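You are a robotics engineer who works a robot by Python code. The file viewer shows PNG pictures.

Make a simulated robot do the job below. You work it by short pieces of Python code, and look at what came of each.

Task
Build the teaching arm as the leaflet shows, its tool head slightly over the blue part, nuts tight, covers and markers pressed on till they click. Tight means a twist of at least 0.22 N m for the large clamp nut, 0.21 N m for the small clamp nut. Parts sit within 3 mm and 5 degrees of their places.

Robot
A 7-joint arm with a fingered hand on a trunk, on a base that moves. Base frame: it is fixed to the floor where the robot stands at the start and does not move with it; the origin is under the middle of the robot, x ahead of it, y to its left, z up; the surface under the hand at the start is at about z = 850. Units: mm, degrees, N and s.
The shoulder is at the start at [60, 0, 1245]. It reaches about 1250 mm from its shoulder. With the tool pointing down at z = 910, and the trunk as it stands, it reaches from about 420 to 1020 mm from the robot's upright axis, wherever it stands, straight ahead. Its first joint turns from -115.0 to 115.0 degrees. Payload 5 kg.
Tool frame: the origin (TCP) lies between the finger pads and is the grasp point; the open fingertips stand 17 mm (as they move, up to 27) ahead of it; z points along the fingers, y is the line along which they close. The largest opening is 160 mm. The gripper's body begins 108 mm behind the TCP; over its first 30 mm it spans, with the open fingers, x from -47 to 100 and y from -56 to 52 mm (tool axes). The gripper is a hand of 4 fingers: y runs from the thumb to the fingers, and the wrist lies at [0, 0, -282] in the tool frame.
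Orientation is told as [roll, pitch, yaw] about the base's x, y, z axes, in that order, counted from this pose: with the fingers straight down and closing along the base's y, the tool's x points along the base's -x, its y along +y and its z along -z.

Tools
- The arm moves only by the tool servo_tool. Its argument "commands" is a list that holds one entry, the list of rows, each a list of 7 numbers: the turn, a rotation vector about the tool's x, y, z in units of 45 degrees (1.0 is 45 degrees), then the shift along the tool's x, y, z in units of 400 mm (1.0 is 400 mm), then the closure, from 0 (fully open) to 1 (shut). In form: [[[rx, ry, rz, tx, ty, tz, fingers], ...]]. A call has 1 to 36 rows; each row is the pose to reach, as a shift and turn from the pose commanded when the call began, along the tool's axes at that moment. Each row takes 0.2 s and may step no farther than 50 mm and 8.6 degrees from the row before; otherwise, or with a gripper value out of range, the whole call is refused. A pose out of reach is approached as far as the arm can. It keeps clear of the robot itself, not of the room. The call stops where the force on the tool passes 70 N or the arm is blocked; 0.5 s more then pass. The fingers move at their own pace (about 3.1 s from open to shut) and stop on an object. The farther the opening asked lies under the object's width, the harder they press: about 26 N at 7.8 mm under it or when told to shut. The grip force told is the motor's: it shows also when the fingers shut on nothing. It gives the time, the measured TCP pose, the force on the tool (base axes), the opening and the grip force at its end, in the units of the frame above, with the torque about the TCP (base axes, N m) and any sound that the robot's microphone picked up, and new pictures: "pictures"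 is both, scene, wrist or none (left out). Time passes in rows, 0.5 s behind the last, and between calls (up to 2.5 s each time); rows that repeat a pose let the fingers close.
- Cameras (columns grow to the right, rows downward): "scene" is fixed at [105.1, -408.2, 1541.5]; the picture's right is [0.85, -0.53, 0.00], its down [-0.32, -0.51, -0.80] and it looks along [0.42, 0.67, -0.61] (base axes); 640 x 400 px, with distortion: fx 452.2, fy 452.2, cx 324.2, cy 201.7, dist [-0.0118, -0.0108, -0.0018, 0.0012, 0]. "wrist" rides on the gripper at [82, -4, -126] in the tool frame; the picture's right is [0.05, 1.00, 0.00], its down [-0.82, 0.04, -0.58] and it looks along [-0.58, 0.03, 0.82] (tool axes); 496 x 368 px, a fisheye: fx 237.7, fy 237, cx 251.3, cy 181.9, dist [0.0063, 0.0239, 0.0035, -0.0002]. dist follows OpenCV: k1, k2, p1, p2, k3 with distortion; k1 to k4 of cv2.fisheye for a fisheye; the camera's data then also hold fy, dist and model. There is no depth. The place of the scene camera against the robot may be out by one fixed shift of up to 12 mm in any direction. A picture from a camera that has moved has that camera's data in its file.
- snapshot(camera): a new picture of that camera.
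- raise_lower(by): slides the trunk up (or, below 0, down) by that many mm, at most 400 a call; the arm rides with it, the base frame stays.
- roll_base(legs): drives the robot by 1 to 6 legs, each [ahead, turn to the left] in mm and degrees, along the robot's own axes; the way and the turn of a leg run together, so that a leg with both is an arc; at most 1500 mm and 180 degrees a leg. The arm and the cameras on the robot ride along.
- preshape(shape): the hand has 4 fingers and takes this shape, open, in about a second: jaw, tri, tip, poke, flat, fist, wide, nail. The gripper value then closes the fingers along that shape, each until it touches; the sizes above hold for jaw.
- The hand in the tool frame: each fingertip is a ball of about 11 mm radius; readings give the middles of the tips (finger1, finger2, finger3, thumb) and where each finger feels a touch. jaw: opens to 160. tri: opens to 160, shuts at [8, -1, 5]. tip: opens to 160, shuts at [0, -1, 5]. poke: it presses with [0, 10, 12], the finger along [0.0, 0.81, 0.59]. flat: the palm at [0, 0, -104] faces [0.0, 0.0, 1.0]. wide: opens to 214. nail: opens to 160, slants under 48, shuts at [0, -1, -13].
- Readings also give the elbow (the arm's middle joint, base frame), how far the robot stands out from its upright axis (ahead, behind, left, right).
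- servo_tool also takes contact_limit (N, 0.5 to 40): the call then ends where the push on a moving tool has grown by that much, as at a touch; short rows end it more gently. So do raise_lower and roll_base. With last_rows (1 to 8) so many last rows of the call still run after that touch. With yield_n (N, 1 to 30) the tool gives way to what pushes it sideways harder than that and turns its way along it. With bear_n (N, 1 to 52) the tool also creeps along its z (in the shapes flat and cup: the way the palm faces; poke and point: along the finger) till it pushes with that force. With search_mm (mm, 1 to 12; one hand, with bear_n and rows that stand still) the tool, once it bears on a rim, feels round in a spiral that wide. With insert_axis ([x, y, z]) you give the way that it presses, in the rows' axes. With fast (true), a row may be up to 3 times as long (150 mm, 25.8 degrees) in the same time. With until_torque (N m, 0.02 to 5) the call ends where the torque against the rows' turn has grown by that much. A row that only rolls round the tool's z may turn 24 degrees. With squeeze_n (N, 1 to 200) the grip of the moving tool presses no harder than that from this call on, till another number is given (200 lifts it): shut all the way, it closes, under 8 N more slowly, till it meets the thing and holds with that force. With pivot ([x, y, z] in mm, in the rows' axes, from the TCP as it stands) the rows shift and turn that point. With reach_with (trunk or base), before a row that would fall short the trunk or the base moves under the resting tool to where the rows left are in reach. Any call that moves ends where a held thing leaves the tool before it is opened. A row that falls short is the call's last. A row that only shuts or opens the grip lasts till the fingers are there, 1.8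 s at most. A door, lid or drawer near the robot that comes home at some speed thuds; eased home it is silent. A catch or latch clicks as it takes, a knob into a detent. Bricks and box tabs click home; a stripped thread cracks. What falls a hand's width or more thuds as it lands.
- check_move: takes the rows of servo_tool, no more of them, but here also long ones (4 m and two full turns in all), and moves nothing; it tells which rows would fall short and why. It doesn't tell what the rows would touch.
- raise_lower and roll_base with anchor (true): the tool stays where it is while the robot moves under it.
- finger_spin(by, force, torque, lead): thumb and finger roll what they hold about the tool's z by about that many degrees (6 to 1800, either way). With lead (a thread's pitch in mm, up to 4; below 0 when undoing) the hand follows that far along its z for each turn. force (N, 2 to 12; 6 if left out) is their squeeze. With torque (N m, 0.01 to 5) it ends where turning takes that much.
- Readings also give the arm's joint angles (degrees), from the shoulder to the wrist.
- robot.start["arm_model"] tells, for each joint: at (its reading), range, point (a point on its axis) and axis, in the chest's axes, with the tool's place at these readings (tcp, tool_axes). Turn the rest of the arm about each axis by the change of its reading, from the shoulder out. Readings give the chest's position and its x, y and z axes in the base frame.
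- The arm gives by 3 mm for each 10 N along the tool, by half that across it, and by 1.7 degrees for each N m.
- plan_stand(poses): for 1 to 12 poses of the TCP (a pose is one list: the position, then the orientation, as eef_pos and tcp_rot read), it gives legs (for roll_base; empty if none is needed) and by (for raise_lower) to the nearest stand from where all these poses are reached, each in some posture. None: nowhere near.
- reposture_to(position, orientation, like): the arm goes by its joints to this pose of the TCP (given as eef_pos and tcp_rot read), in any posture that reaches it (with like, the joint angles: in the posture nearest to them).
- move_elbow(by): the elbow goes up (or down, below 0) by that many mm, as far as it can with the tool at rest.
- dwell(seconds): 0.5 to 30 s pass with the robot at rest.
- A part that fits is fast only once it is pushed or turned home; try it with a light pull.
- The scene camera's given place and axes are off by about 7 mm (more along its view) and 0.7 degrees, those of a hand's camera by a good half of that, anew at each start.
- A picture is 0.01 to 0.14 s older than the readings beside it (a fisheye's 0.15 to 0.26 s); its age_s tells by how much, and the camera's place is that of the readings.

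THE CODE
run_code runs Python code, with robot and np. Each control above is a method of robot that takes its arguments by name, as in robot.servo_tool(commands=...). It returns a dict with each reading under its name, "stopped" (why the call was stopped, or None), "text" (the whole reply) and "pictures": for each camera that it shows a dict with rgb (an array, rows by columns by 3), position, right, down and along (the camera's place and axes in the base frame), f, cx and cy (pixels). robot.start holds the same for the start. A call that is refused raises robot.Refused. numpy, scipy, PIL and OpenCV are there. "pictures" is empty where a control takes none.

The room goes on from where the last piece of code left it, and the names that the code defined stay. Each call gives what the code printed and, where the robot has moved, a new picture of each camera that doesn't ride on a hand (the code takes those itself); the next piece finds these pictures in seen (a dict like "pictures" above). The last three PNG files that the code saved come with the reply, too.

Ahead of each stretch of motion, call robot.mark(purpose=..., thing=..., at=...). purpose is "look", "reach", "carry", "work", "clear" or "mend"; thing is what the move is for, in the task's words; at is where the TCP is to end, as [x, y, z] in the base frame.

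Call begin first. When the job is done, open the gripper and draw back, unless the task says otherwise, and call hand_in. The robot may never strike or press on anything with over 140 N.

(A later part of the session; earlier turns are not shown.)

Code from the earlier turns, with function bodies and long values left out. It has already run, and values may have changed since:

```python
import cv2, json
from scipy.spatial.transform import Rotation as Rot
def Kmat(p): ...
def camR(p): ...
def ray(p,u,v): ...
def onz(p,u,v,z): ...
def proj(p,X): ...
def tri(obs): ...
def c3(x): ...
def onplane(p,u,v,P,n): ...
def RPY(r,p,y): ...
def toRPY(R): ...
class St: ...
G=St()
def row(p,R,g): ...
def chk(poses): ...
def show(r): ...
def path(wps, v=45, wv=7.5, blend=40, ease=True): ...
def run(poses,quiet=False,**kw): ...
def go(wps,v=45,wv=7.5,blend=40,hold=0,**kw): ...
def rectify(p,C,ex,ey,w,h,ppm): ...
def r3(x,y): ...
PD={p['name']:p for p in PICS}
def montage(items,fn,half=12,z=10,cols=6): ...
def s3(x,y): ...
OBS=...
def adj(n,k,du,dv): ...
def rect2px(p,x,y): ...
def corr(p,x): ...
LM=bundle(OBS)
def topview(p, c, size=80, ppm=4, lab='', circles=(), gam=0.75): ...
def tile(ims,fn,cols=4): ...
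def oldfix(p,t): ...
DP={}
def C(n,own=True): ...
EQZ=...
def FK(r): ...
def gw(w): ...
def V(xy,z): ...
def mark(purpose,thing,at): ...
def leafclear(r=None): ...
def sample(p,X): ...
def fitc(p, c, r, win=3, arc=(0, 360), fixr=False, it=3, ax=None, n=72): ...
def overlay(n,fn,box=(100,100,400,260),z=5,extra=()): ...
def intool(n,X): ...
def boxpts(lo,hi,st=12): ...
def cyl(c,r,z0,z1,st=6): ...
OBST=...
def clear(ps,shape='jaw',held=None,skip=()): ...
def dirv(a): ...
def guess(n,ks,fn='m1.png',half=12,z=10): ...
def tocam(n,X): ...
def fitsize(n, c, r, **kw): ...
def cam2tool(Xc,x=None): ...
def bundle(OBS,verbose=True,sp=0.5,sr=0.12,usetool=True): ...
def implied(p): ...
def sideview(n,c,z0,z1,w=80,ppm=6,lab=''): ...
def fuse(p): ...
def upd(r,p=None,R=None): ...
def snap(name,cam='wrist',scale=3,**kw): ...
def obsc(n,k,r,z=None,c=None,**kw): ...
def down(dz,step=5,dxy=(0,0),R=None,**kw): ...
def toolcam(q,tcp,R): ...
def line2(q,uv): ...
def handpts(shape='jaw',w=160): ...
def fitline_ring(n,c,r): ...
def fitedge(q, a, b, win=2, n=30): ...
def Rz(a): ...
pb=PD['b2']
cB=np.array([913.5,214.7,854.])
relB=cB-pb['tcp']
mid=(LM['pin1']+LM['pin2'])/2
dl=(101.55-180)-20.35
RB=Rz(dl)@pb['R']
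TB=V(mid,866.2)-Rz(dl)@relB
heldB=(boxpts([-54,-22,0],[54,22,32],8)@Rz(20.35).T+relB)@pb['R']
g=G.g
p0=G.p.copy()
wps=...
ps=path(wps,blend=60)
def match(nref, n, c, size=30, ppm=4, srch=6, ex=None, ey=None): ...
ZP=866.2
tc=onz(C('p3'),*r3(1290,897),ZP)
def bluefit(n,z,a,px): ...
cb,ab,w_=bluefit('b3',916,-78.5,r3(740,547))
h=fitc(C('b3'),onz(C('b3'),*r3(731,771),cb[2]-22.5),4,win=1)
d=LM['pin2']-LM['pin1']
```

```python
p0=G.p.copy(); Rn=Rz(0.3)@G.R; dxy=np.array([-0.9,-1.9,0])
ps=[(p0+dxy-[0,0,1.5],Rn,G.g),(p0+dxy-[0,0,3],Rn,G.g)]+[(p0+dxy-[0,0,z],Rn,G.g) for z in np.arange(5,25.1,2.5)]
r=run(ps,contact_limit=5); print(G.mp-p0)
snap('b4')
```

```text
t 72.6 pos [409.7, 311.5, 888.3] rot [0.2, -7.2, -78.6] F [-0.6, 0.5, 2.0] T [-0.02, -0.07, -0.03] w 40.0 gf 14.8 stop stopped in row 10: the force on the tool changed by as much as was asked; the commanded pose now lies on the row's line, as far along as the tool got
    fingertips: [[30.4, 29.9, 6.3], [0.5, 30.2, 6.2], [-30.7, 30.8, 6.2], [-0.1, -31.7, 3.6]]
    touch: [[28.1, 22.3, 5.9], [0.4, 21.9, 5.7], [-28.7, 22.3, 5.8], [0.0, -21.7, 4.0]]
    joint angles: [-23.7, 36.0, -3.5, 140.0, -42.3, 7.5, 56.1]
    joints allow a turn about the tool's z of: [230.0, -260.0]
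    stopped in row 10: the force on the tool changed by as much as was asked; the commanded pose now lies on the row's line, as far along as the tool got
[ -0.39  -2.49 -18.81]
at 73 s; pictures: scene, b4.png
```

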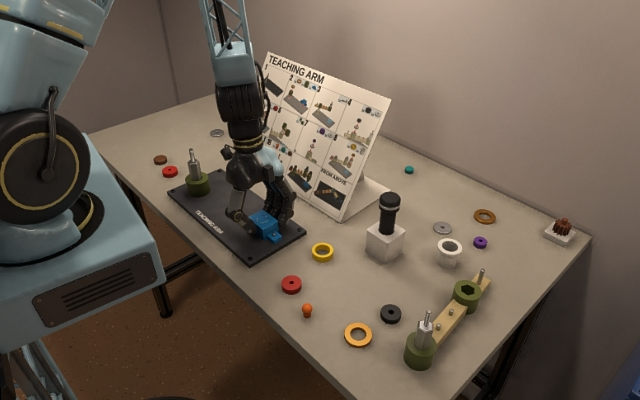

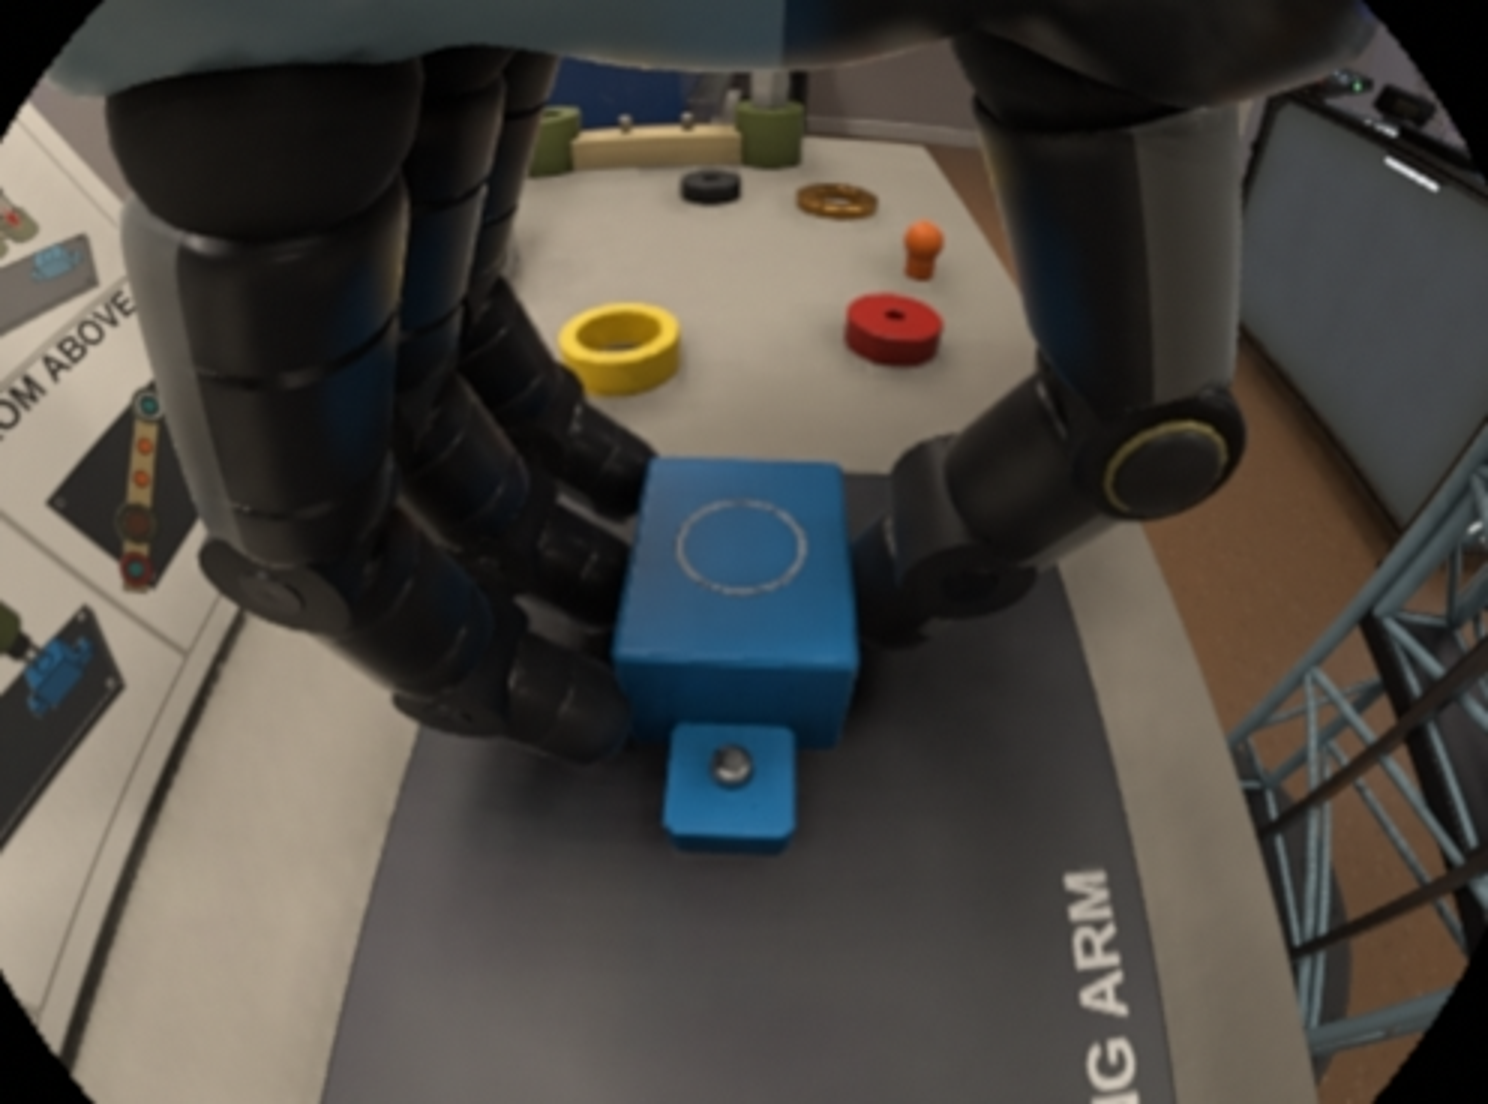

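```python
OBST['blue']=boxpts([-27,-22,0],[27,22,33],8)@Rz(101.5).T+[409.5,311,864]
p0=G.p.copy(); P=LM['ringN']; Rr=RPY(0,0,-55)
mark('clear','blue part',V(p0,940))
run([(p0,G.R,gw(64))],quiet=True)
wps=[(V(p0,950),G.R,gw(70)),([420,120,975],RPY(0,-2,-65),gw(110)),(V(P,935),Rr,gw(150))]
ps=path(wps,blend=45); print(len(ps),clear(ps[2:]),clear([(V(P,935),Rr,0),(V(P,870),Rr,gw(60))],'nail'))
mark('reach','brass ring',V(P,870))
r=run(ps); print(G.mp-wps[-1][0])
r=robot.preshape(shape='nail'); upd(r); G.g=0.; show(r)
snap('r1')
```

```text
11 {'leaflet': 101, 'tool': 45, 'epost': 77, 'blue': 40} {'tool': 49, 'epost': 30, 'white': 103}
t 77.0 pos [433.1, -24.8, 935.4] rot [-0.1, -0.1, -55.1] F [-0.1, 0.0, 0.7] T [0.0, -0.02, -0.01] w 122.3 gf 0.1 stop None
    fingertips: [[29.8, 75.0, 6.5], [0.9, 75.0, 7.5], [-30.0, 75.4, 7.3], [0.5, -75.8, 5.3]]
    joint angles: [36.7, 30.7, 6.2, 135.5, -13.6, 14.3, -48.4]
    joints allow a turn about the tool's z of: [300.0, -180.0]
[-1.05 -0.88  0.62]
t 78.0 pos [433.0, -24.6, 935.4] rot [-0.1, -0.1, -55.1] F [-0.4, -0.1, 0.3] T [0.0, -0.03, 0.0] w 159.9 gf 0.0 stop None
    fingertips: [[29.4, 122.9, -12.8], [0.3, 90.7, 6.1], [-29.4, 124.0, -13.7], [0.4, -93.5, 3.5]]
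    joint angles: [36.6, 30.7, 6.2, 135.5, -13.6, 14.3, -48.3]
at 78 s; pictures: scene, r1.png
```

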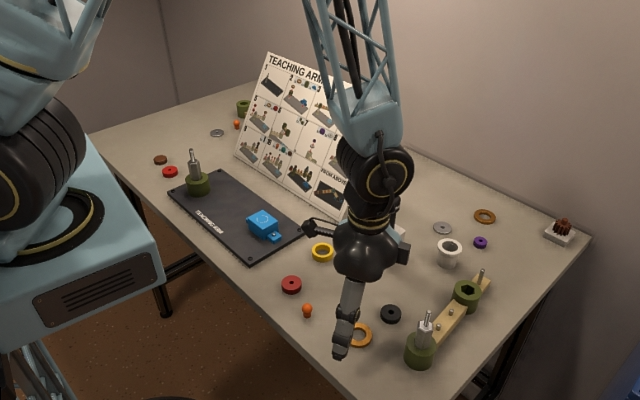

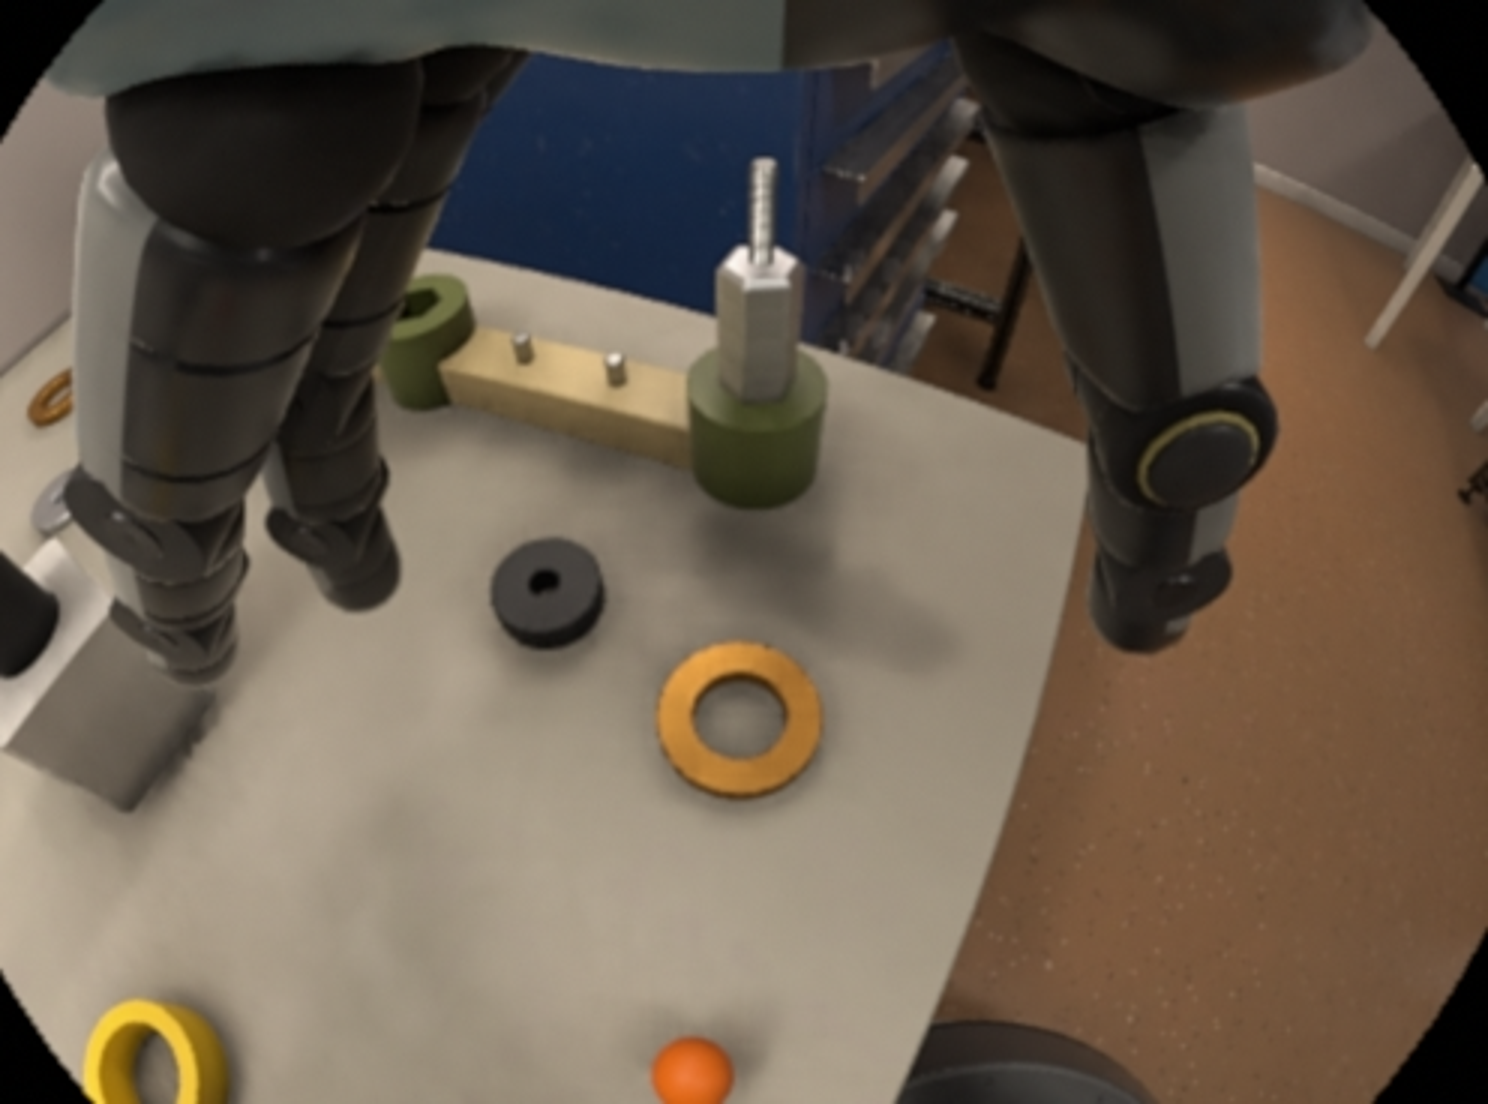

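```python
print(obsc('r1','ringN',14.3,win=2.5,arc=(50,200)),fitc(C('r1'),LM['ringN'],25,arc=(-140,30)),obsc('r1','nut',4.5,win=2))
OBS['r1'].update({'upin1':r3(521,339),'upin2':r3(615,358),'or2':r3(692,1076),'epost':r3(763,162)})
LM.update(bundle(OBS,verbose=['post','ringN','nut','upin1','upin2','epost','or2'],sp=0.4,sr=0.05))
def here(n,k): return onz(C(n,own=False),*OBS[n][k],LM[k][2])
P=here('r1','ringN'); print(P)
T=V(P,880)+Rr@np.array([0,1.,0])
p0=G.p.copy(); ps=[(p0+(T-p0)*t,Rr,gw(62)) for t in (0.06,0.16,0.28,0.41,0.54,0.67,0.79,0.89,0.96,1)]
r=run(ps); print(G.mp-T)
snap('r2')
```

```text
(array([432.93, -25.74, 858.25]), 14.59, 0.1) (array([433.27, -25.93, 858.25]), 24.29, 0.13) (array([511.  , -20.43, 863.54]), 5.16, 0.11)
cost 71.23722077730866 wrist [ 1.65 -2.41  2.57 -0.04 -0.03 -0.23] [0.39 0.85 0.9  0.06 0.04 0.04]
scene [ 8.05  5.09  3.36 -0.1   0.16 -0.76] [1.41 1.81 1.37 0.09 0.07 0.06]
old [-0.57  0.82  0.02] [0.55 0.69 0.05]
tool [array([  1.45,   4.59, -10.2 ])]
upin1 [593.33 -87.21 885.22] [0.59 0.56 1.19] {'S1': 0.3, 'W0': 0.1, 'b3': 0.2, 'r1': 0.2}
upin2 [ 551.   -100.    885.36] [0.58 0.58 1.2 ] {'S1': 0.4, 'W0': 0.4, 'b3': 0.3, 'r1': 0.3}
epost [ 495.53 -114.9   975.36] [0.58 0.63 1.2 ] {'S1': 0.0, 'B1': 0.6, 'r1': 0.1}
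ringN [432.81 -24.84 858.2 ] [0.48 0.51 1.2 ] {'S1': 0.3, 'B1': 0.1, 'b3': 0.2, 'r1': 0.1}
nut [510.72 -19.68 863.38] [0.55 0.51 1.24] {'S1': 0.1, 'B1': 0.3, 'b3': 0.2, 'r1': 0.1}
or2 [378.75  63.48 870.64] [0.44 0.46 1.22] {'S1': 0.2, 'B1': 0.4, 'b3': 0.1, 'r1': 0.1}
post [335.95 530.33 984.88] [0.37 0.39 1.19] {'S1': 0.3, 'B1': 0.3, 'B2': 0.4, 'p1': 0.1, 'p2': 0.2, 'p3': 0.1}
[432.72 -25.49 858.2 ]
t 80.5 pos [434.1, -25.2, 880.6] rot [-0.2, 0.0, -55.1] F [-0.4, 0.1, 0.0] T [-0.02, -0.02, -0.01] w 63.3 gf 0.1 stop None
    fingertips: [[30.2, 121.0, -11.7], [-0.2, 37.9, -1.8], [-29.8, 122.2, -11.8], [0.1, -43.2, 0.0]]
    joint angles: [33.8, 38.0, 3.0, 134.4, -14.8, 8.0, -47.0]
    joints allow a turn about the tool's z of: [300.0, -180.0]
[-0.57 -0.04  0.68]
at 80 s; pictures: scene, r2.png
```

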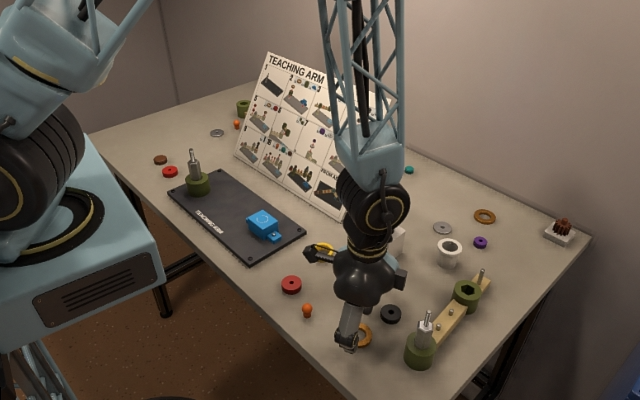

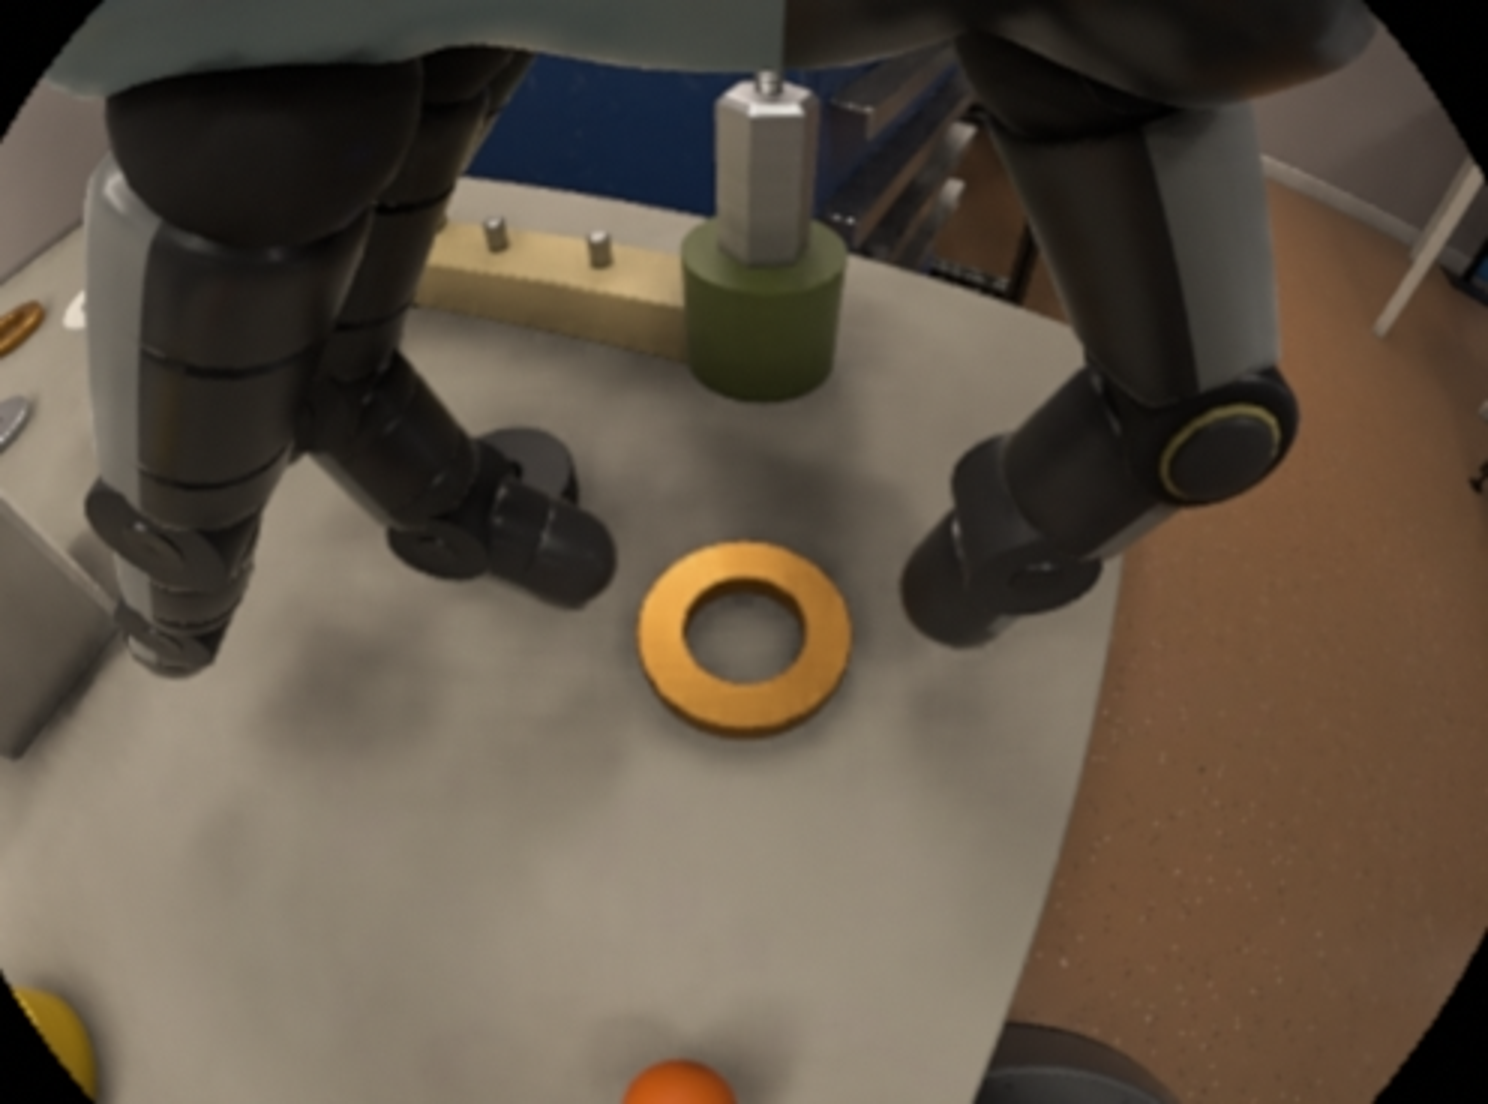

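```python
q=C('r2',own=False); c=fitc(q,P,14.4,arc=(50,200)); c2=fitc(q,P,24.7,arc=(-140,30)); print(c,c2)
P=(c[0]+c2[0])/2; T=P+Rr@np.array([0,2.3,0])
r=down(22,step=2.75,dxy=(T-G.p)[:2],R=Rr,contact_limit=3); print(G.mp)
def pinch(sq=5,bear=3,n=2,g=1.0):
    p=G.p.copy(); R=G.R.copy()
    return run([(p,R,g)]*n,squeeze_n=sq,bear_n=bear)
r=pinch(6); print(G.mp)
snap('r3')
```

```text
(array([432.2 , -24.88, 858.2 ]), 14.36, 0.07) (array([432.48, -25.24, 858.2 ]), 24.63, 0.07)
t 82.7 pos [435.2, -23.7, 862.6] rot [0.1, 0.1, -54.7] F [-0.4, -0.4, 1.8] T [-0.07, 0.02, 0.02] w 61.5 gf 0.1 stop stopped in row 8: the force on the tool changed by as much as was asked; the commanded pose now lies on the row's line, as far along as the tool got
    fingertips: [[30.3, 122.8, -13.7], [0.2, 40.3, -0.8], [-29.9, 122.2, -13.0], [-0.4, -43.9, -3.3]]
    touch: [-, -, -, [-3.4, -46.2, 11.8]]
    joint angles: [33.8, 40.5, 2.8, 133.7, -15.3, 6.1, -47.2]
    joints allow a turn about the tool's z of: [310.0, -180.0]
    stopped in row 8: the force on the tool changed by as much as was asked; the commanded pose now lies on the row's line, as far along as the tool got
[434.49 -24.29 862.48]
t 86.0 pos [436.2, -24.6, 859.8] rot [0.2, 0.1, -54.7] F [-0.8, 0.6, 0.2] T [0.0, 0.02, 0.0] w 0.1 gf 5.8 stop None
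    mean force: [-0.09, 0.12, 0.14]
    fingertips: [[29.9, 116.0, -7.9], [0.9, 6.0, -12.0], [-30.5, 118.5, -9.0], [0.2, -12.6, -13.8]]
    joint angles: [33.9, 40.6, 2.9, 133.6, -15.3, 5.9, -47.2]
    joints allow a turn about the tool's z of: [310.0, -180.0]
[435.78 -24.87 860.85]
at 86 s; pictures: scene, r3.png
```

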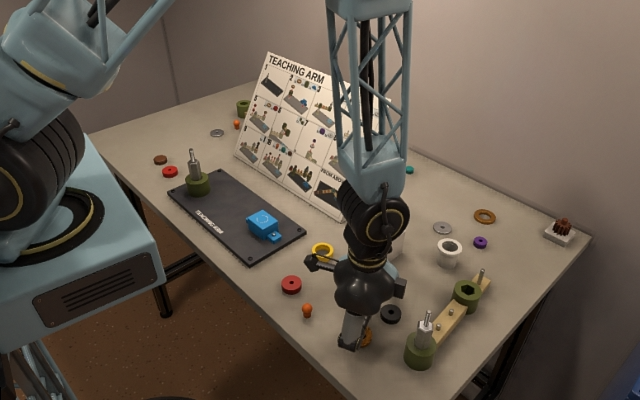

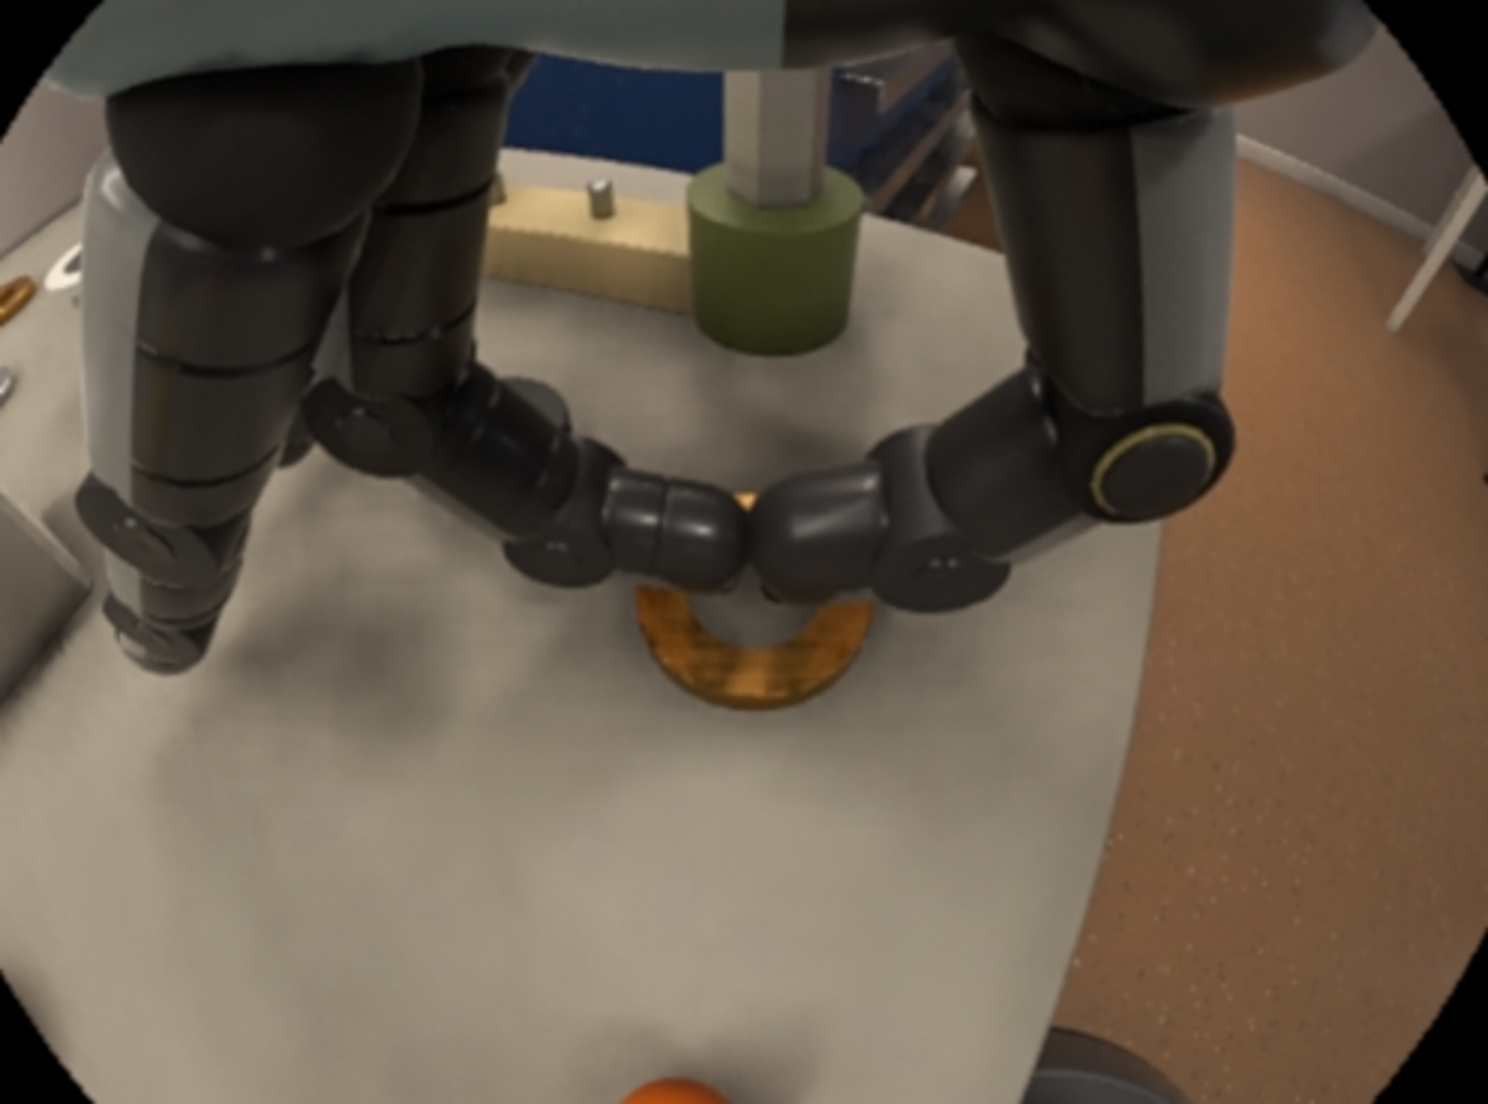

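```python
mark('mend','brass ring',V(P,860))
q=C('r3',own=False); c=fitc(q,P,14.4,arc=(60,190)); print(c)
T=V(c[0],867)+Rr@np.array([0,2.0,0])
r=run([(V(G.p,866),Rr,gw(15)),(T,Rr,gw(57)),(T,Rr,gw(57))]); 
r=run([(G.p.copy(),G.R.copy(),G.g)]*6,bear_n=3.5); print(G.mp)
snap('r4')
```

```text
(array([432.48, -23.92, 858.2 ]), 13.55, 0.13)
t 87.1 pos [433.7, -23.9, 866.5] rot [-0.2, -0.1, -55.2] F [0.6, -0.2, -0.3] T [-0.02, 0.0, 0.03] w 30.3 gf 0.1 stop None
    fingertips: [[30.2, 121.5, -12.6], [0.3, 29.1, -11.6], [-29.6, 124.2, -13.7], [-0.1, -30.4, -14.0]]
    joint angles: [32.9, 39.8, 2.3, 134.1, -14.9, 6.3, -46.5]
    joints allow a turn about the tool's z of: [310.0, -180.0]
t 88.5 pos [433.9, -23.6, 861.9] rot [-0.2, -0.1, -55.2] F [0.2, -0.5, -0.2] T [0.0, -0.03, -0.03] w 57.3 gf 0.0 stop None
    mean force: [-0.01, -0.34, -0.04]
    fingertips: [[29.0, 122.2, -12.2], [0.3, 38.8, -5.2], [-29.6, 124.2, -13.7], [-0.4, -40.3, -6.2]]
    joint angles: [32.7, 40.5, 2.0, 133.9, -15.0, 5.8, -46.5]
    joints allow a turn about the tool's z of: [310.0, -180.0]
[433.45 -23.53 861.93]
at 89 s; pictures: scene, r4.png
```

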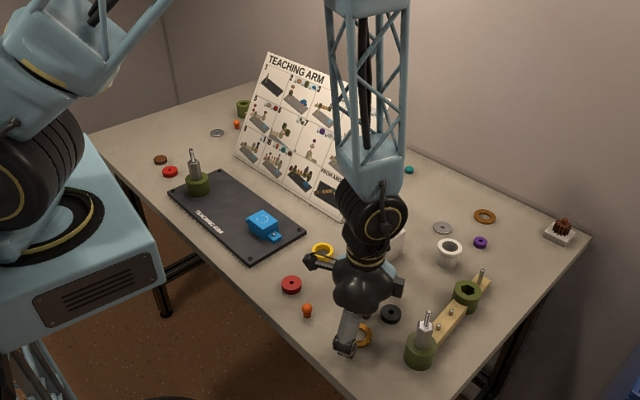

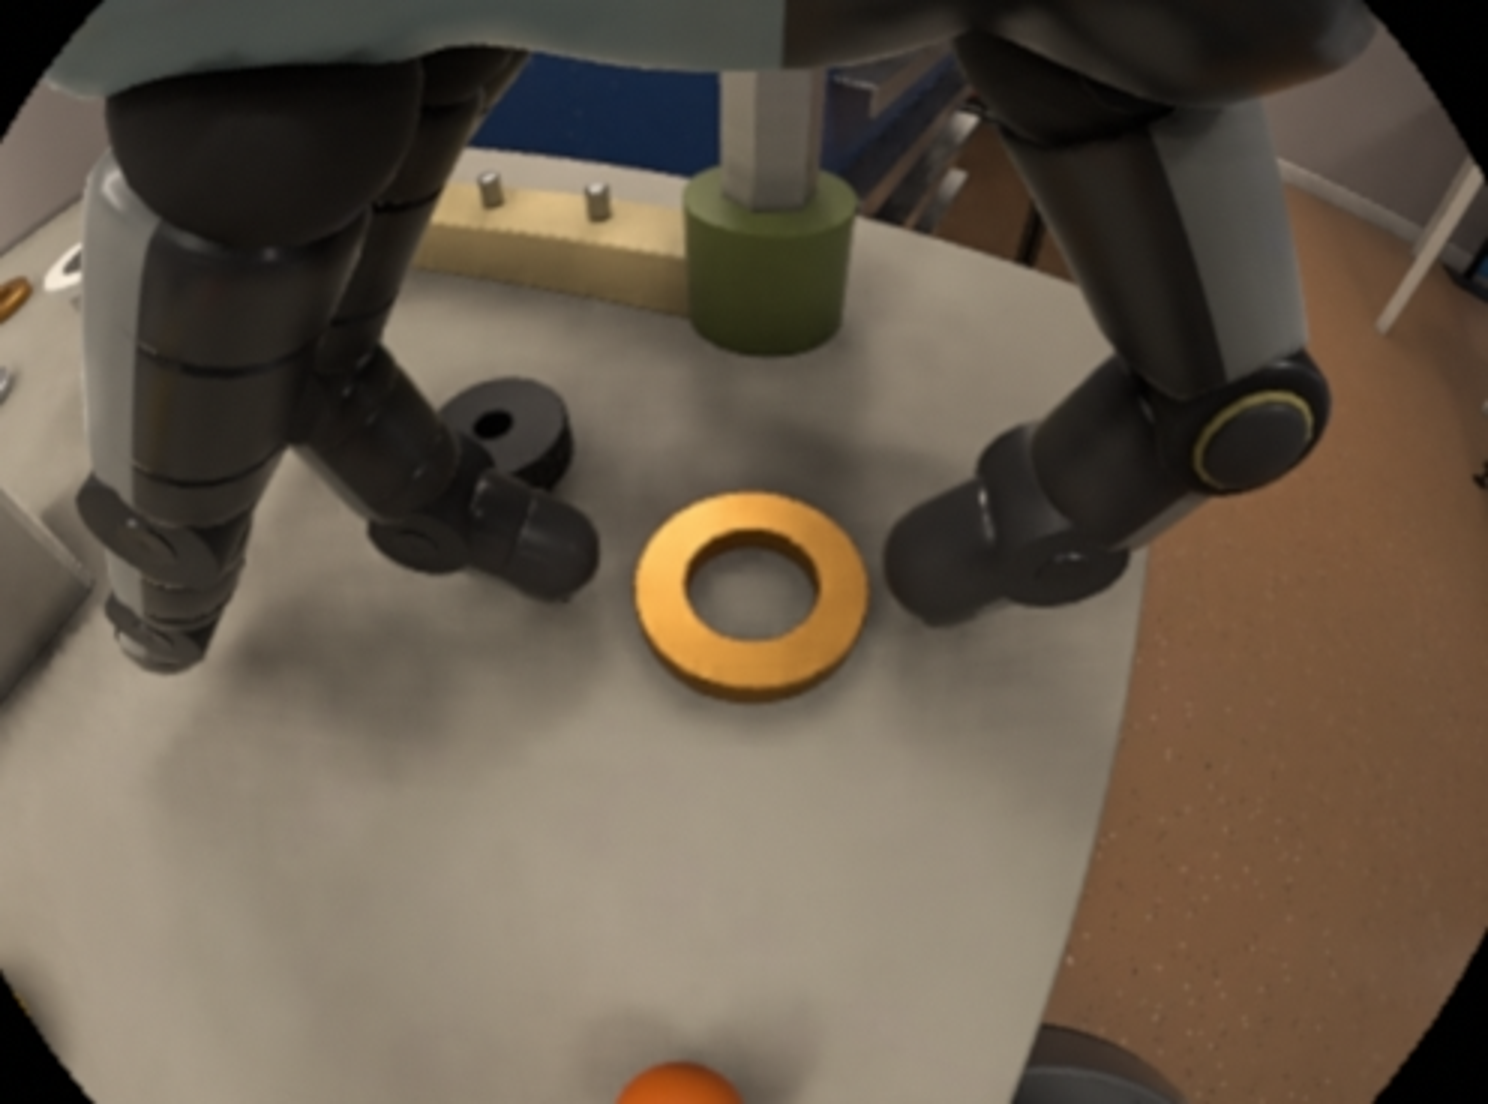

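```python
q=C('r4',own=False); c=fitc(q,P,14.4,arc=(50,200)); c2=fitc(q,P,24.7,arc=(-140,30)); P=(c[0]+c2[0])/2; print(intool('r4',P))
T=V(P,861)+Rr@np.array([0,1.0,0])
ps=[(T,Rr,gw(50.5))]+[(V(T,z),Rr,gw(50.5)) for z in np.arange(859,846,-2.)]
r=run(ps,contact_limit=3); print(G.mp)
r=run([(G.p.copy(),G.R.copy(),G.g)]*4,bear_n=3.5); print(G.mp)
snap('r5')
```

```text
[-0.67 -1.8   3.44]
t 90.5 pos [434.3, -24.1, 852.3] rot [-0.1, -0.1, -55.2] F [1.0, -0.6, 1.9] T [0.01, -0.04, -0.02] w 50.1 gf 0.2 stop stopped in row 7: the force on the tool changed by as much as was asked; the commanded pose now lies on the row's line, as far along as the tool got
    fingertips: [[29.5, 124.4, -15.2], [-0.5, 35.9, -9.6], [-29.6, 124.2, -13.7], [-0.2, -39.1, -12.0]]
    touch: [-, [1.0, 31.7, 1.0], -, -]
    joint angles: [32.5, 41.8, 1.6, 133.7, -15.2, 4.7, -46.4]
    joints allow a turn about the tool's z of: [310.0, -180.0]
    stopped in row 7: the force on the tool changed by as much as was asked; the commanded pose now lies on the row's line, as far along as the tool got
[432.86 -24.01 852.18]
t 91.5 pos [434.2, -24.1, 852.2] rot [-0.1, -0.1, -55.2] F [-0.2, 0.0, 2.8] T [0.02, -0.05, 0.0] w 50.1 gf 0.1 stop None
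    mean force: [0.06, -0.37, 2.68]
    fingertips: [[29.5, 124.4, -15.2], [-0.5, 35.9, -9.6], [-29.6, 124.2, -13.7], [-0.2, -39.1, -12.0]]
    touch: [-, [0.2, 30.9, 1.8], -, [1.2, -30.7, 1.0]]
    joint angles: [32.6, 41.8, 1.7, 133.7, -15.2, 4.7, -46.4]
    joints allow a turn about the tool's z of: [310.0, -180.0]
[432.87 -23.92 852.2 ]
at 92 s; pictures: scene, r5.png
```

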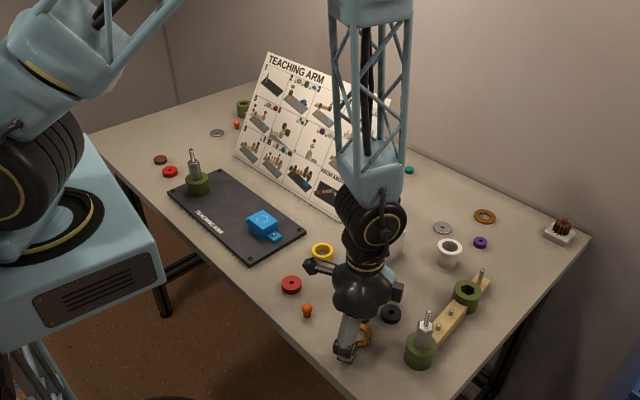

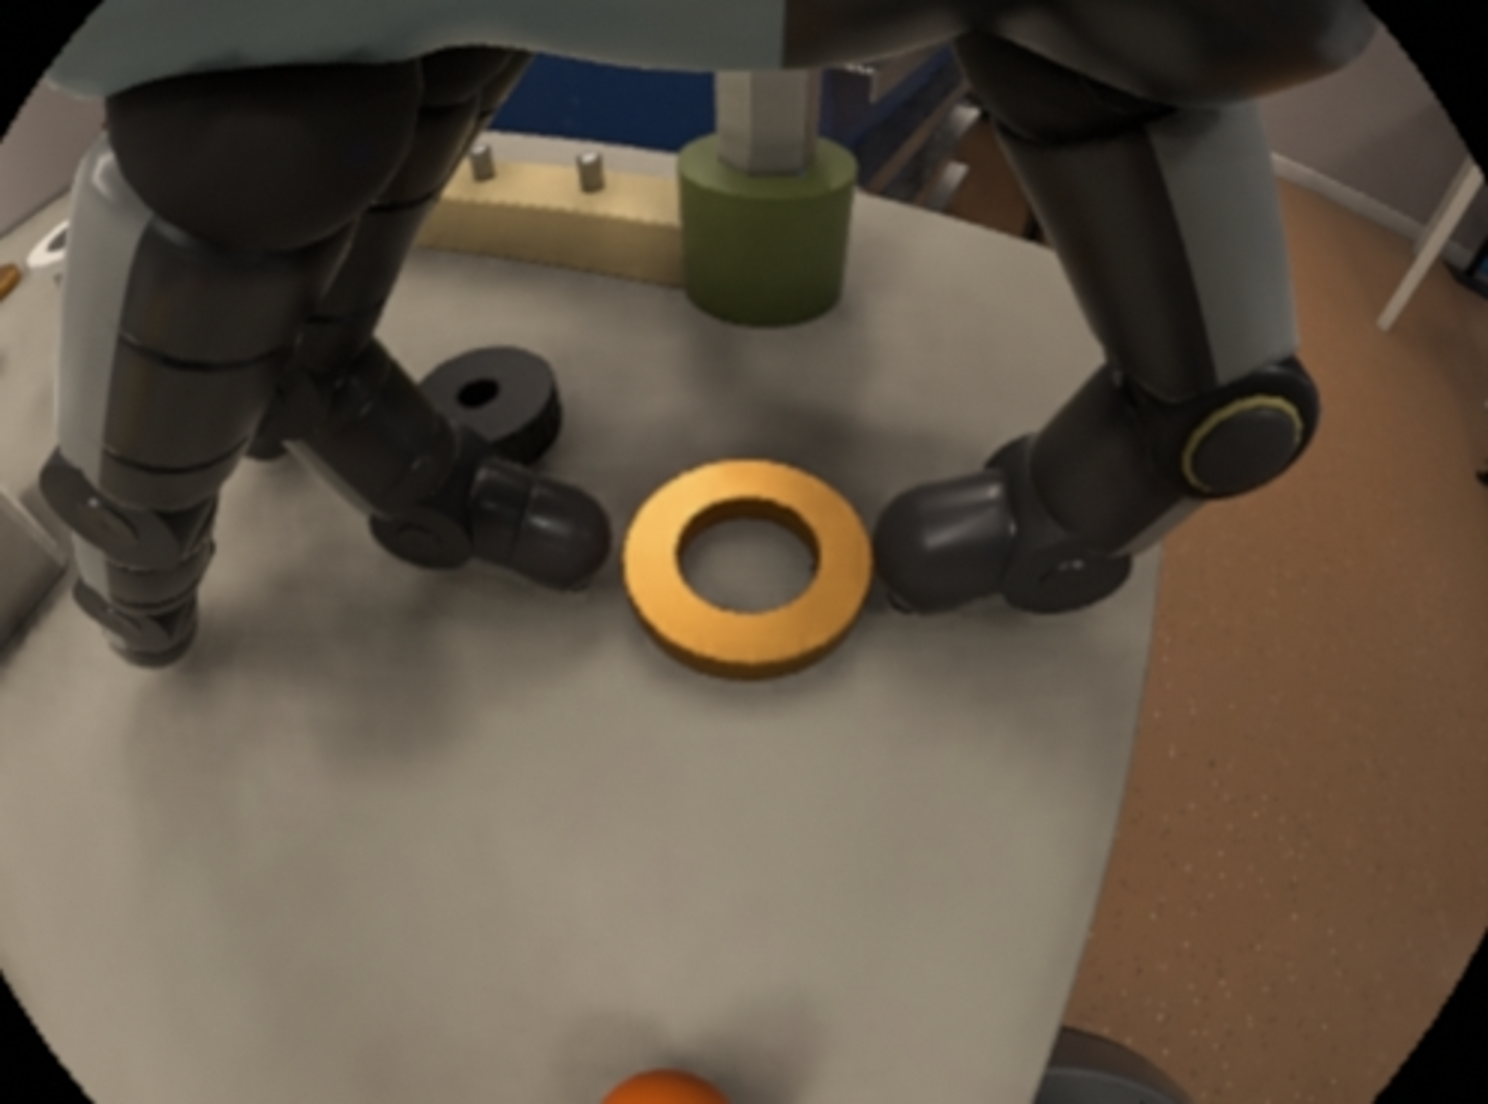

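```python
mark('reach','brass ring',G.p)
r=pinch(6,3,n=1); print(G.mp)
if r['grip_width']>35:
    mark('carry','brass ring',V(LM['post'],905))
    p0=G.p.copy(); r=run([(p0+[0,0,z],Rr,1.0) for z in (5,13,21)])
snap('r6')
```

```text
t 92.2 pos [434.2, -23.6, 849.7] rot [-0.2, -0.1, -55.2] F [-0.1, 0.9, 0.5] T [-0.01, -0.02, -0.02] w 46.4 gf 5.7 stop None
    fingertips: [[30.3, 124.5, -15.6], [-0.3, 32.0, -10.9], [-29.5, 123.2, -12.4], [0.2, -35.3, -13.4]]
    touch: [-, [2.3, 24.0, -8.9], -, [-3.0, -26.4, -6.3]]
    joint angles: [32.4, 41.9, 1.6, 133.6, -15.2, 4.7, -46.4]
    joints allow a turn about the tool's z of: [310.0, -180.0]
[433.28 -23.57 850.6 ]
t 93.4 pos [432.9, -23.7, 864.9] rot [0.4, 0.2, -54.6] F [0.9, 0.6, 0.0] T [-0.01, 0.05, 0.01] w 25.3 gf 0.0 stop stopped in row 3: the held thing left the tool; the commanded pose is now the measured one
    fingertips: [[29.7, 123.1, -14.2], [0.4, 21.0, -12.6], [-29.3, 123.1, -13.7], [0.4, -26.1, -13.2]]
    joint angles: [34.1, 39.9, 3.1, 134.2, -15.6, 6.1, -47.0]
    joints allow a turn about the tool's z of: [310.0, -180.0]
    stopped in row 3: the held thing left the tool; the commanded pose is now the measured one
at 94 s; pictures: scene, r6.png
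```

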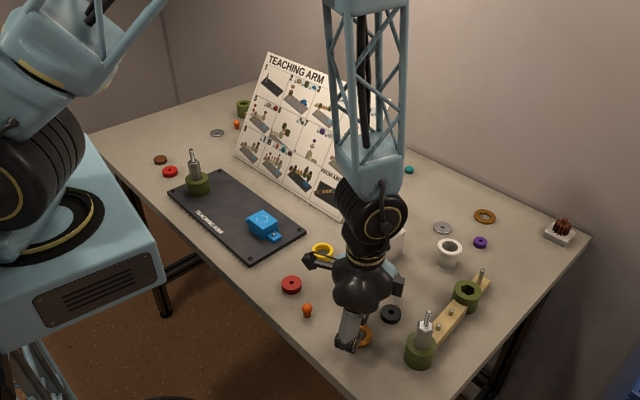

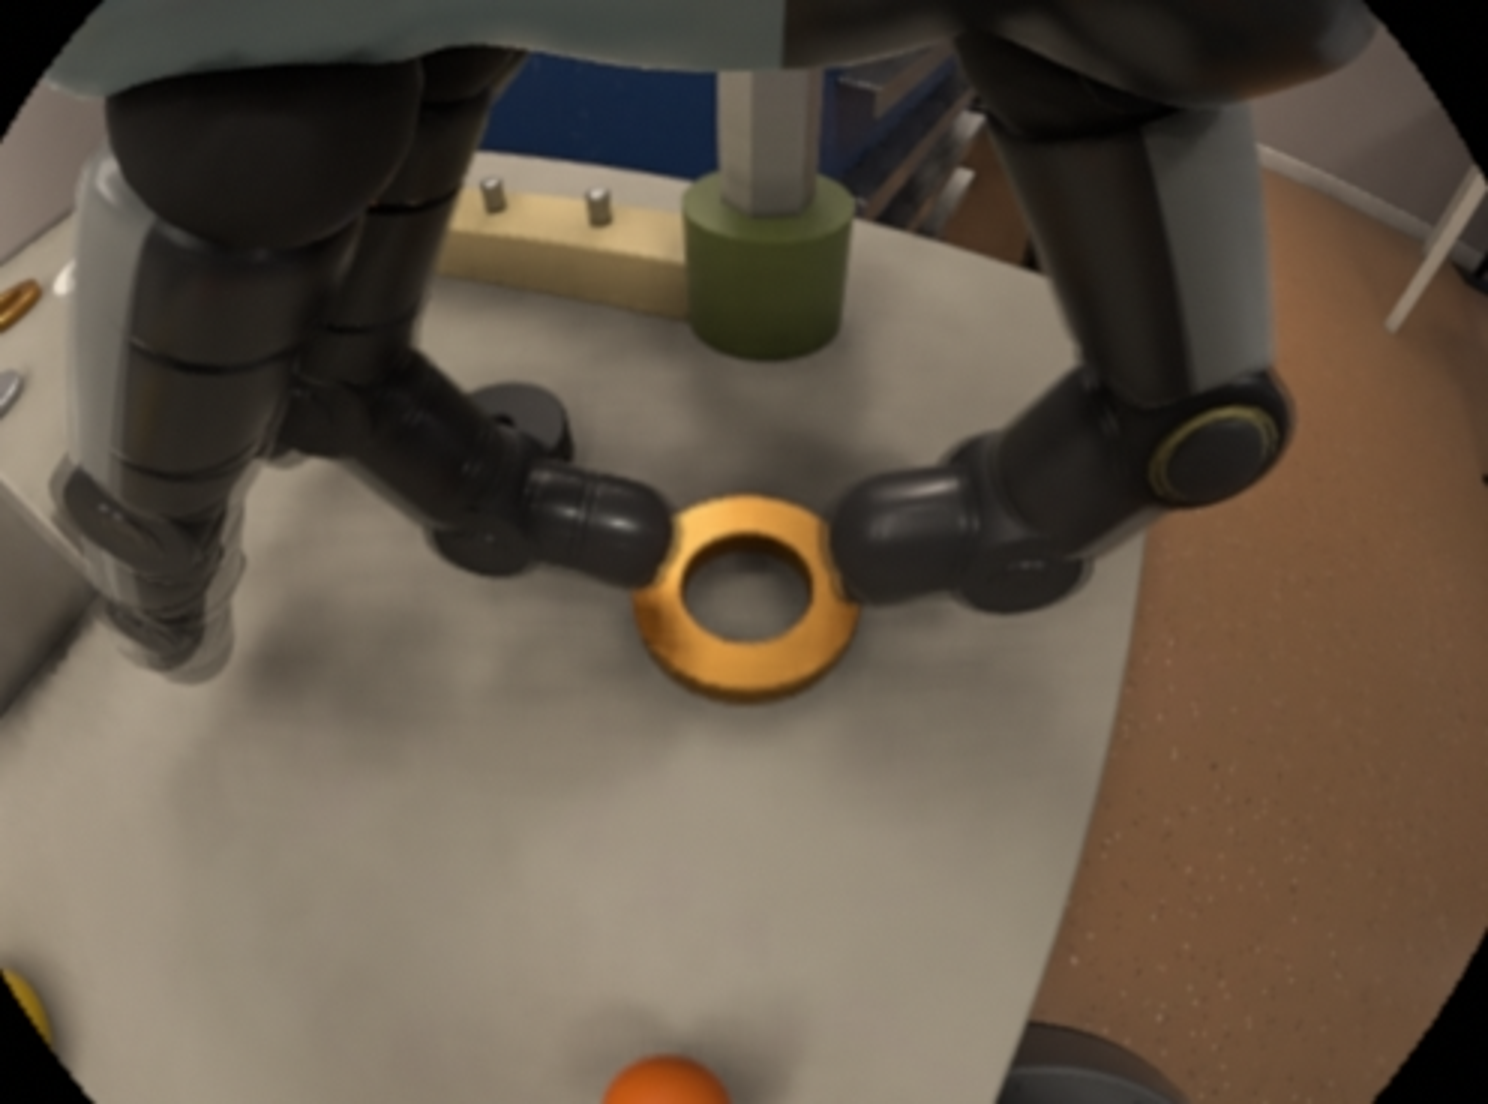

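```python
q=C('r6',own=False); c=fitc(q,P,14.4,arc=(60,190)); print(c); P=c[0]
mark('mend','brass ring',V(P,867))
Rr=RPY(0,0,-28)
r=go([(V(P,900),Rr,gw(70))],quiet=True)
r=robot.preshape(shape='jaw'); upd(r); G.g=0.
snap('r7',scale=0); q=C('r7',own=False); c=fitc(q,P,14.4,arc=(80,230)); c2=fitc(q,P,24.7,arc=(-110,60)); print(c,c2); P=(c[0]+c2[0])/2
T=V(P,877)+Rr@np.array([0,0.8,0]); p0=G.p.copy()
r=run([(p0+(T-p0)*t,Rr,gw(58)) for t in np.linspace(0,1,10)[1:]],quiet=True)
r=down(14,step=2,dxy=(T-G.p)[:2],R=Rr,contact_limit=4); print(G.mp)
r=run([(G.p.copy(),G.R.copy(),G.g)]*4,bear_n=6); print(G.mp)
snap('r8')
```

```text
(array([433.58, -25.79, 858.2 ]), 14.47, 0.1)
(array([433.33, -25.17, 858.2 ]), 14.65, 0.1) (array([433.48, -25.53, 858.2 ]), 24.38, 0.11)
t 100.3 pos [432.9, -25.7, 868.1] rot [-0.1, 0.5, -28.1] F [-0.2, -0.4, 2.2] T [0.06, -0.03, -0.02] w 58.7 gf 0.0 stop stopped in row 6: the force on the tool changed by as much as was asked; the commanded pose now lies on the row's line, as far along as the tool got
    fingertips: [[29.7, 39.9, 6.2], [0.0, 39.9, 6.6], [-30.0, 39.9, 6.4], [-0.2, -42.5, 4.4]]
    touch: [-, [-6.3, 39.8, 19.8], [-37.6, 38.9, 19.4], -]
    joint angles: [36.4, 39.7, 5.7, 134.0, -28.5, 7.8, -61.0]
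    joints allow a turn about the tool's z of: [330.0, -150.0]
    stopped in row 6: the force on the tool changed by as much as was asked; the commanded pose now lies on the row's line, as far along as the tool got
[432.67 -25.07 868.61]
t 101.3 pos [433.0, -25.5, 867.9] rot [0.2, 0.2, -28.0] F [-1.3, -0.4, 5.6] T [0.13, -0.26, 0.04] w 58.4 gf 0.0 stop None
    mean force: [-0.4, -0.12, 4.49]
    fingertips: [[29.7, 39.9, 6.2], [0.0, 39.9, 6.6], [-30.1, 39.3, 5.6], [-0.2, -42.5, 4.4]]
    touch: [[26.6, 39.5, 18.9], [-3.0, 38.6, 19.1], [-32.1, 38.8, 19.4], -]
    joint angles: [36.7, 39.7, 5.9, 134.0, -28.6, 7.5, -61.1]
    joints allow a turn about the tool's z of: [330.0, -150.0]
[433.36 -25.11 868.66]
at 101 s; pictures: scene, r8.png
```

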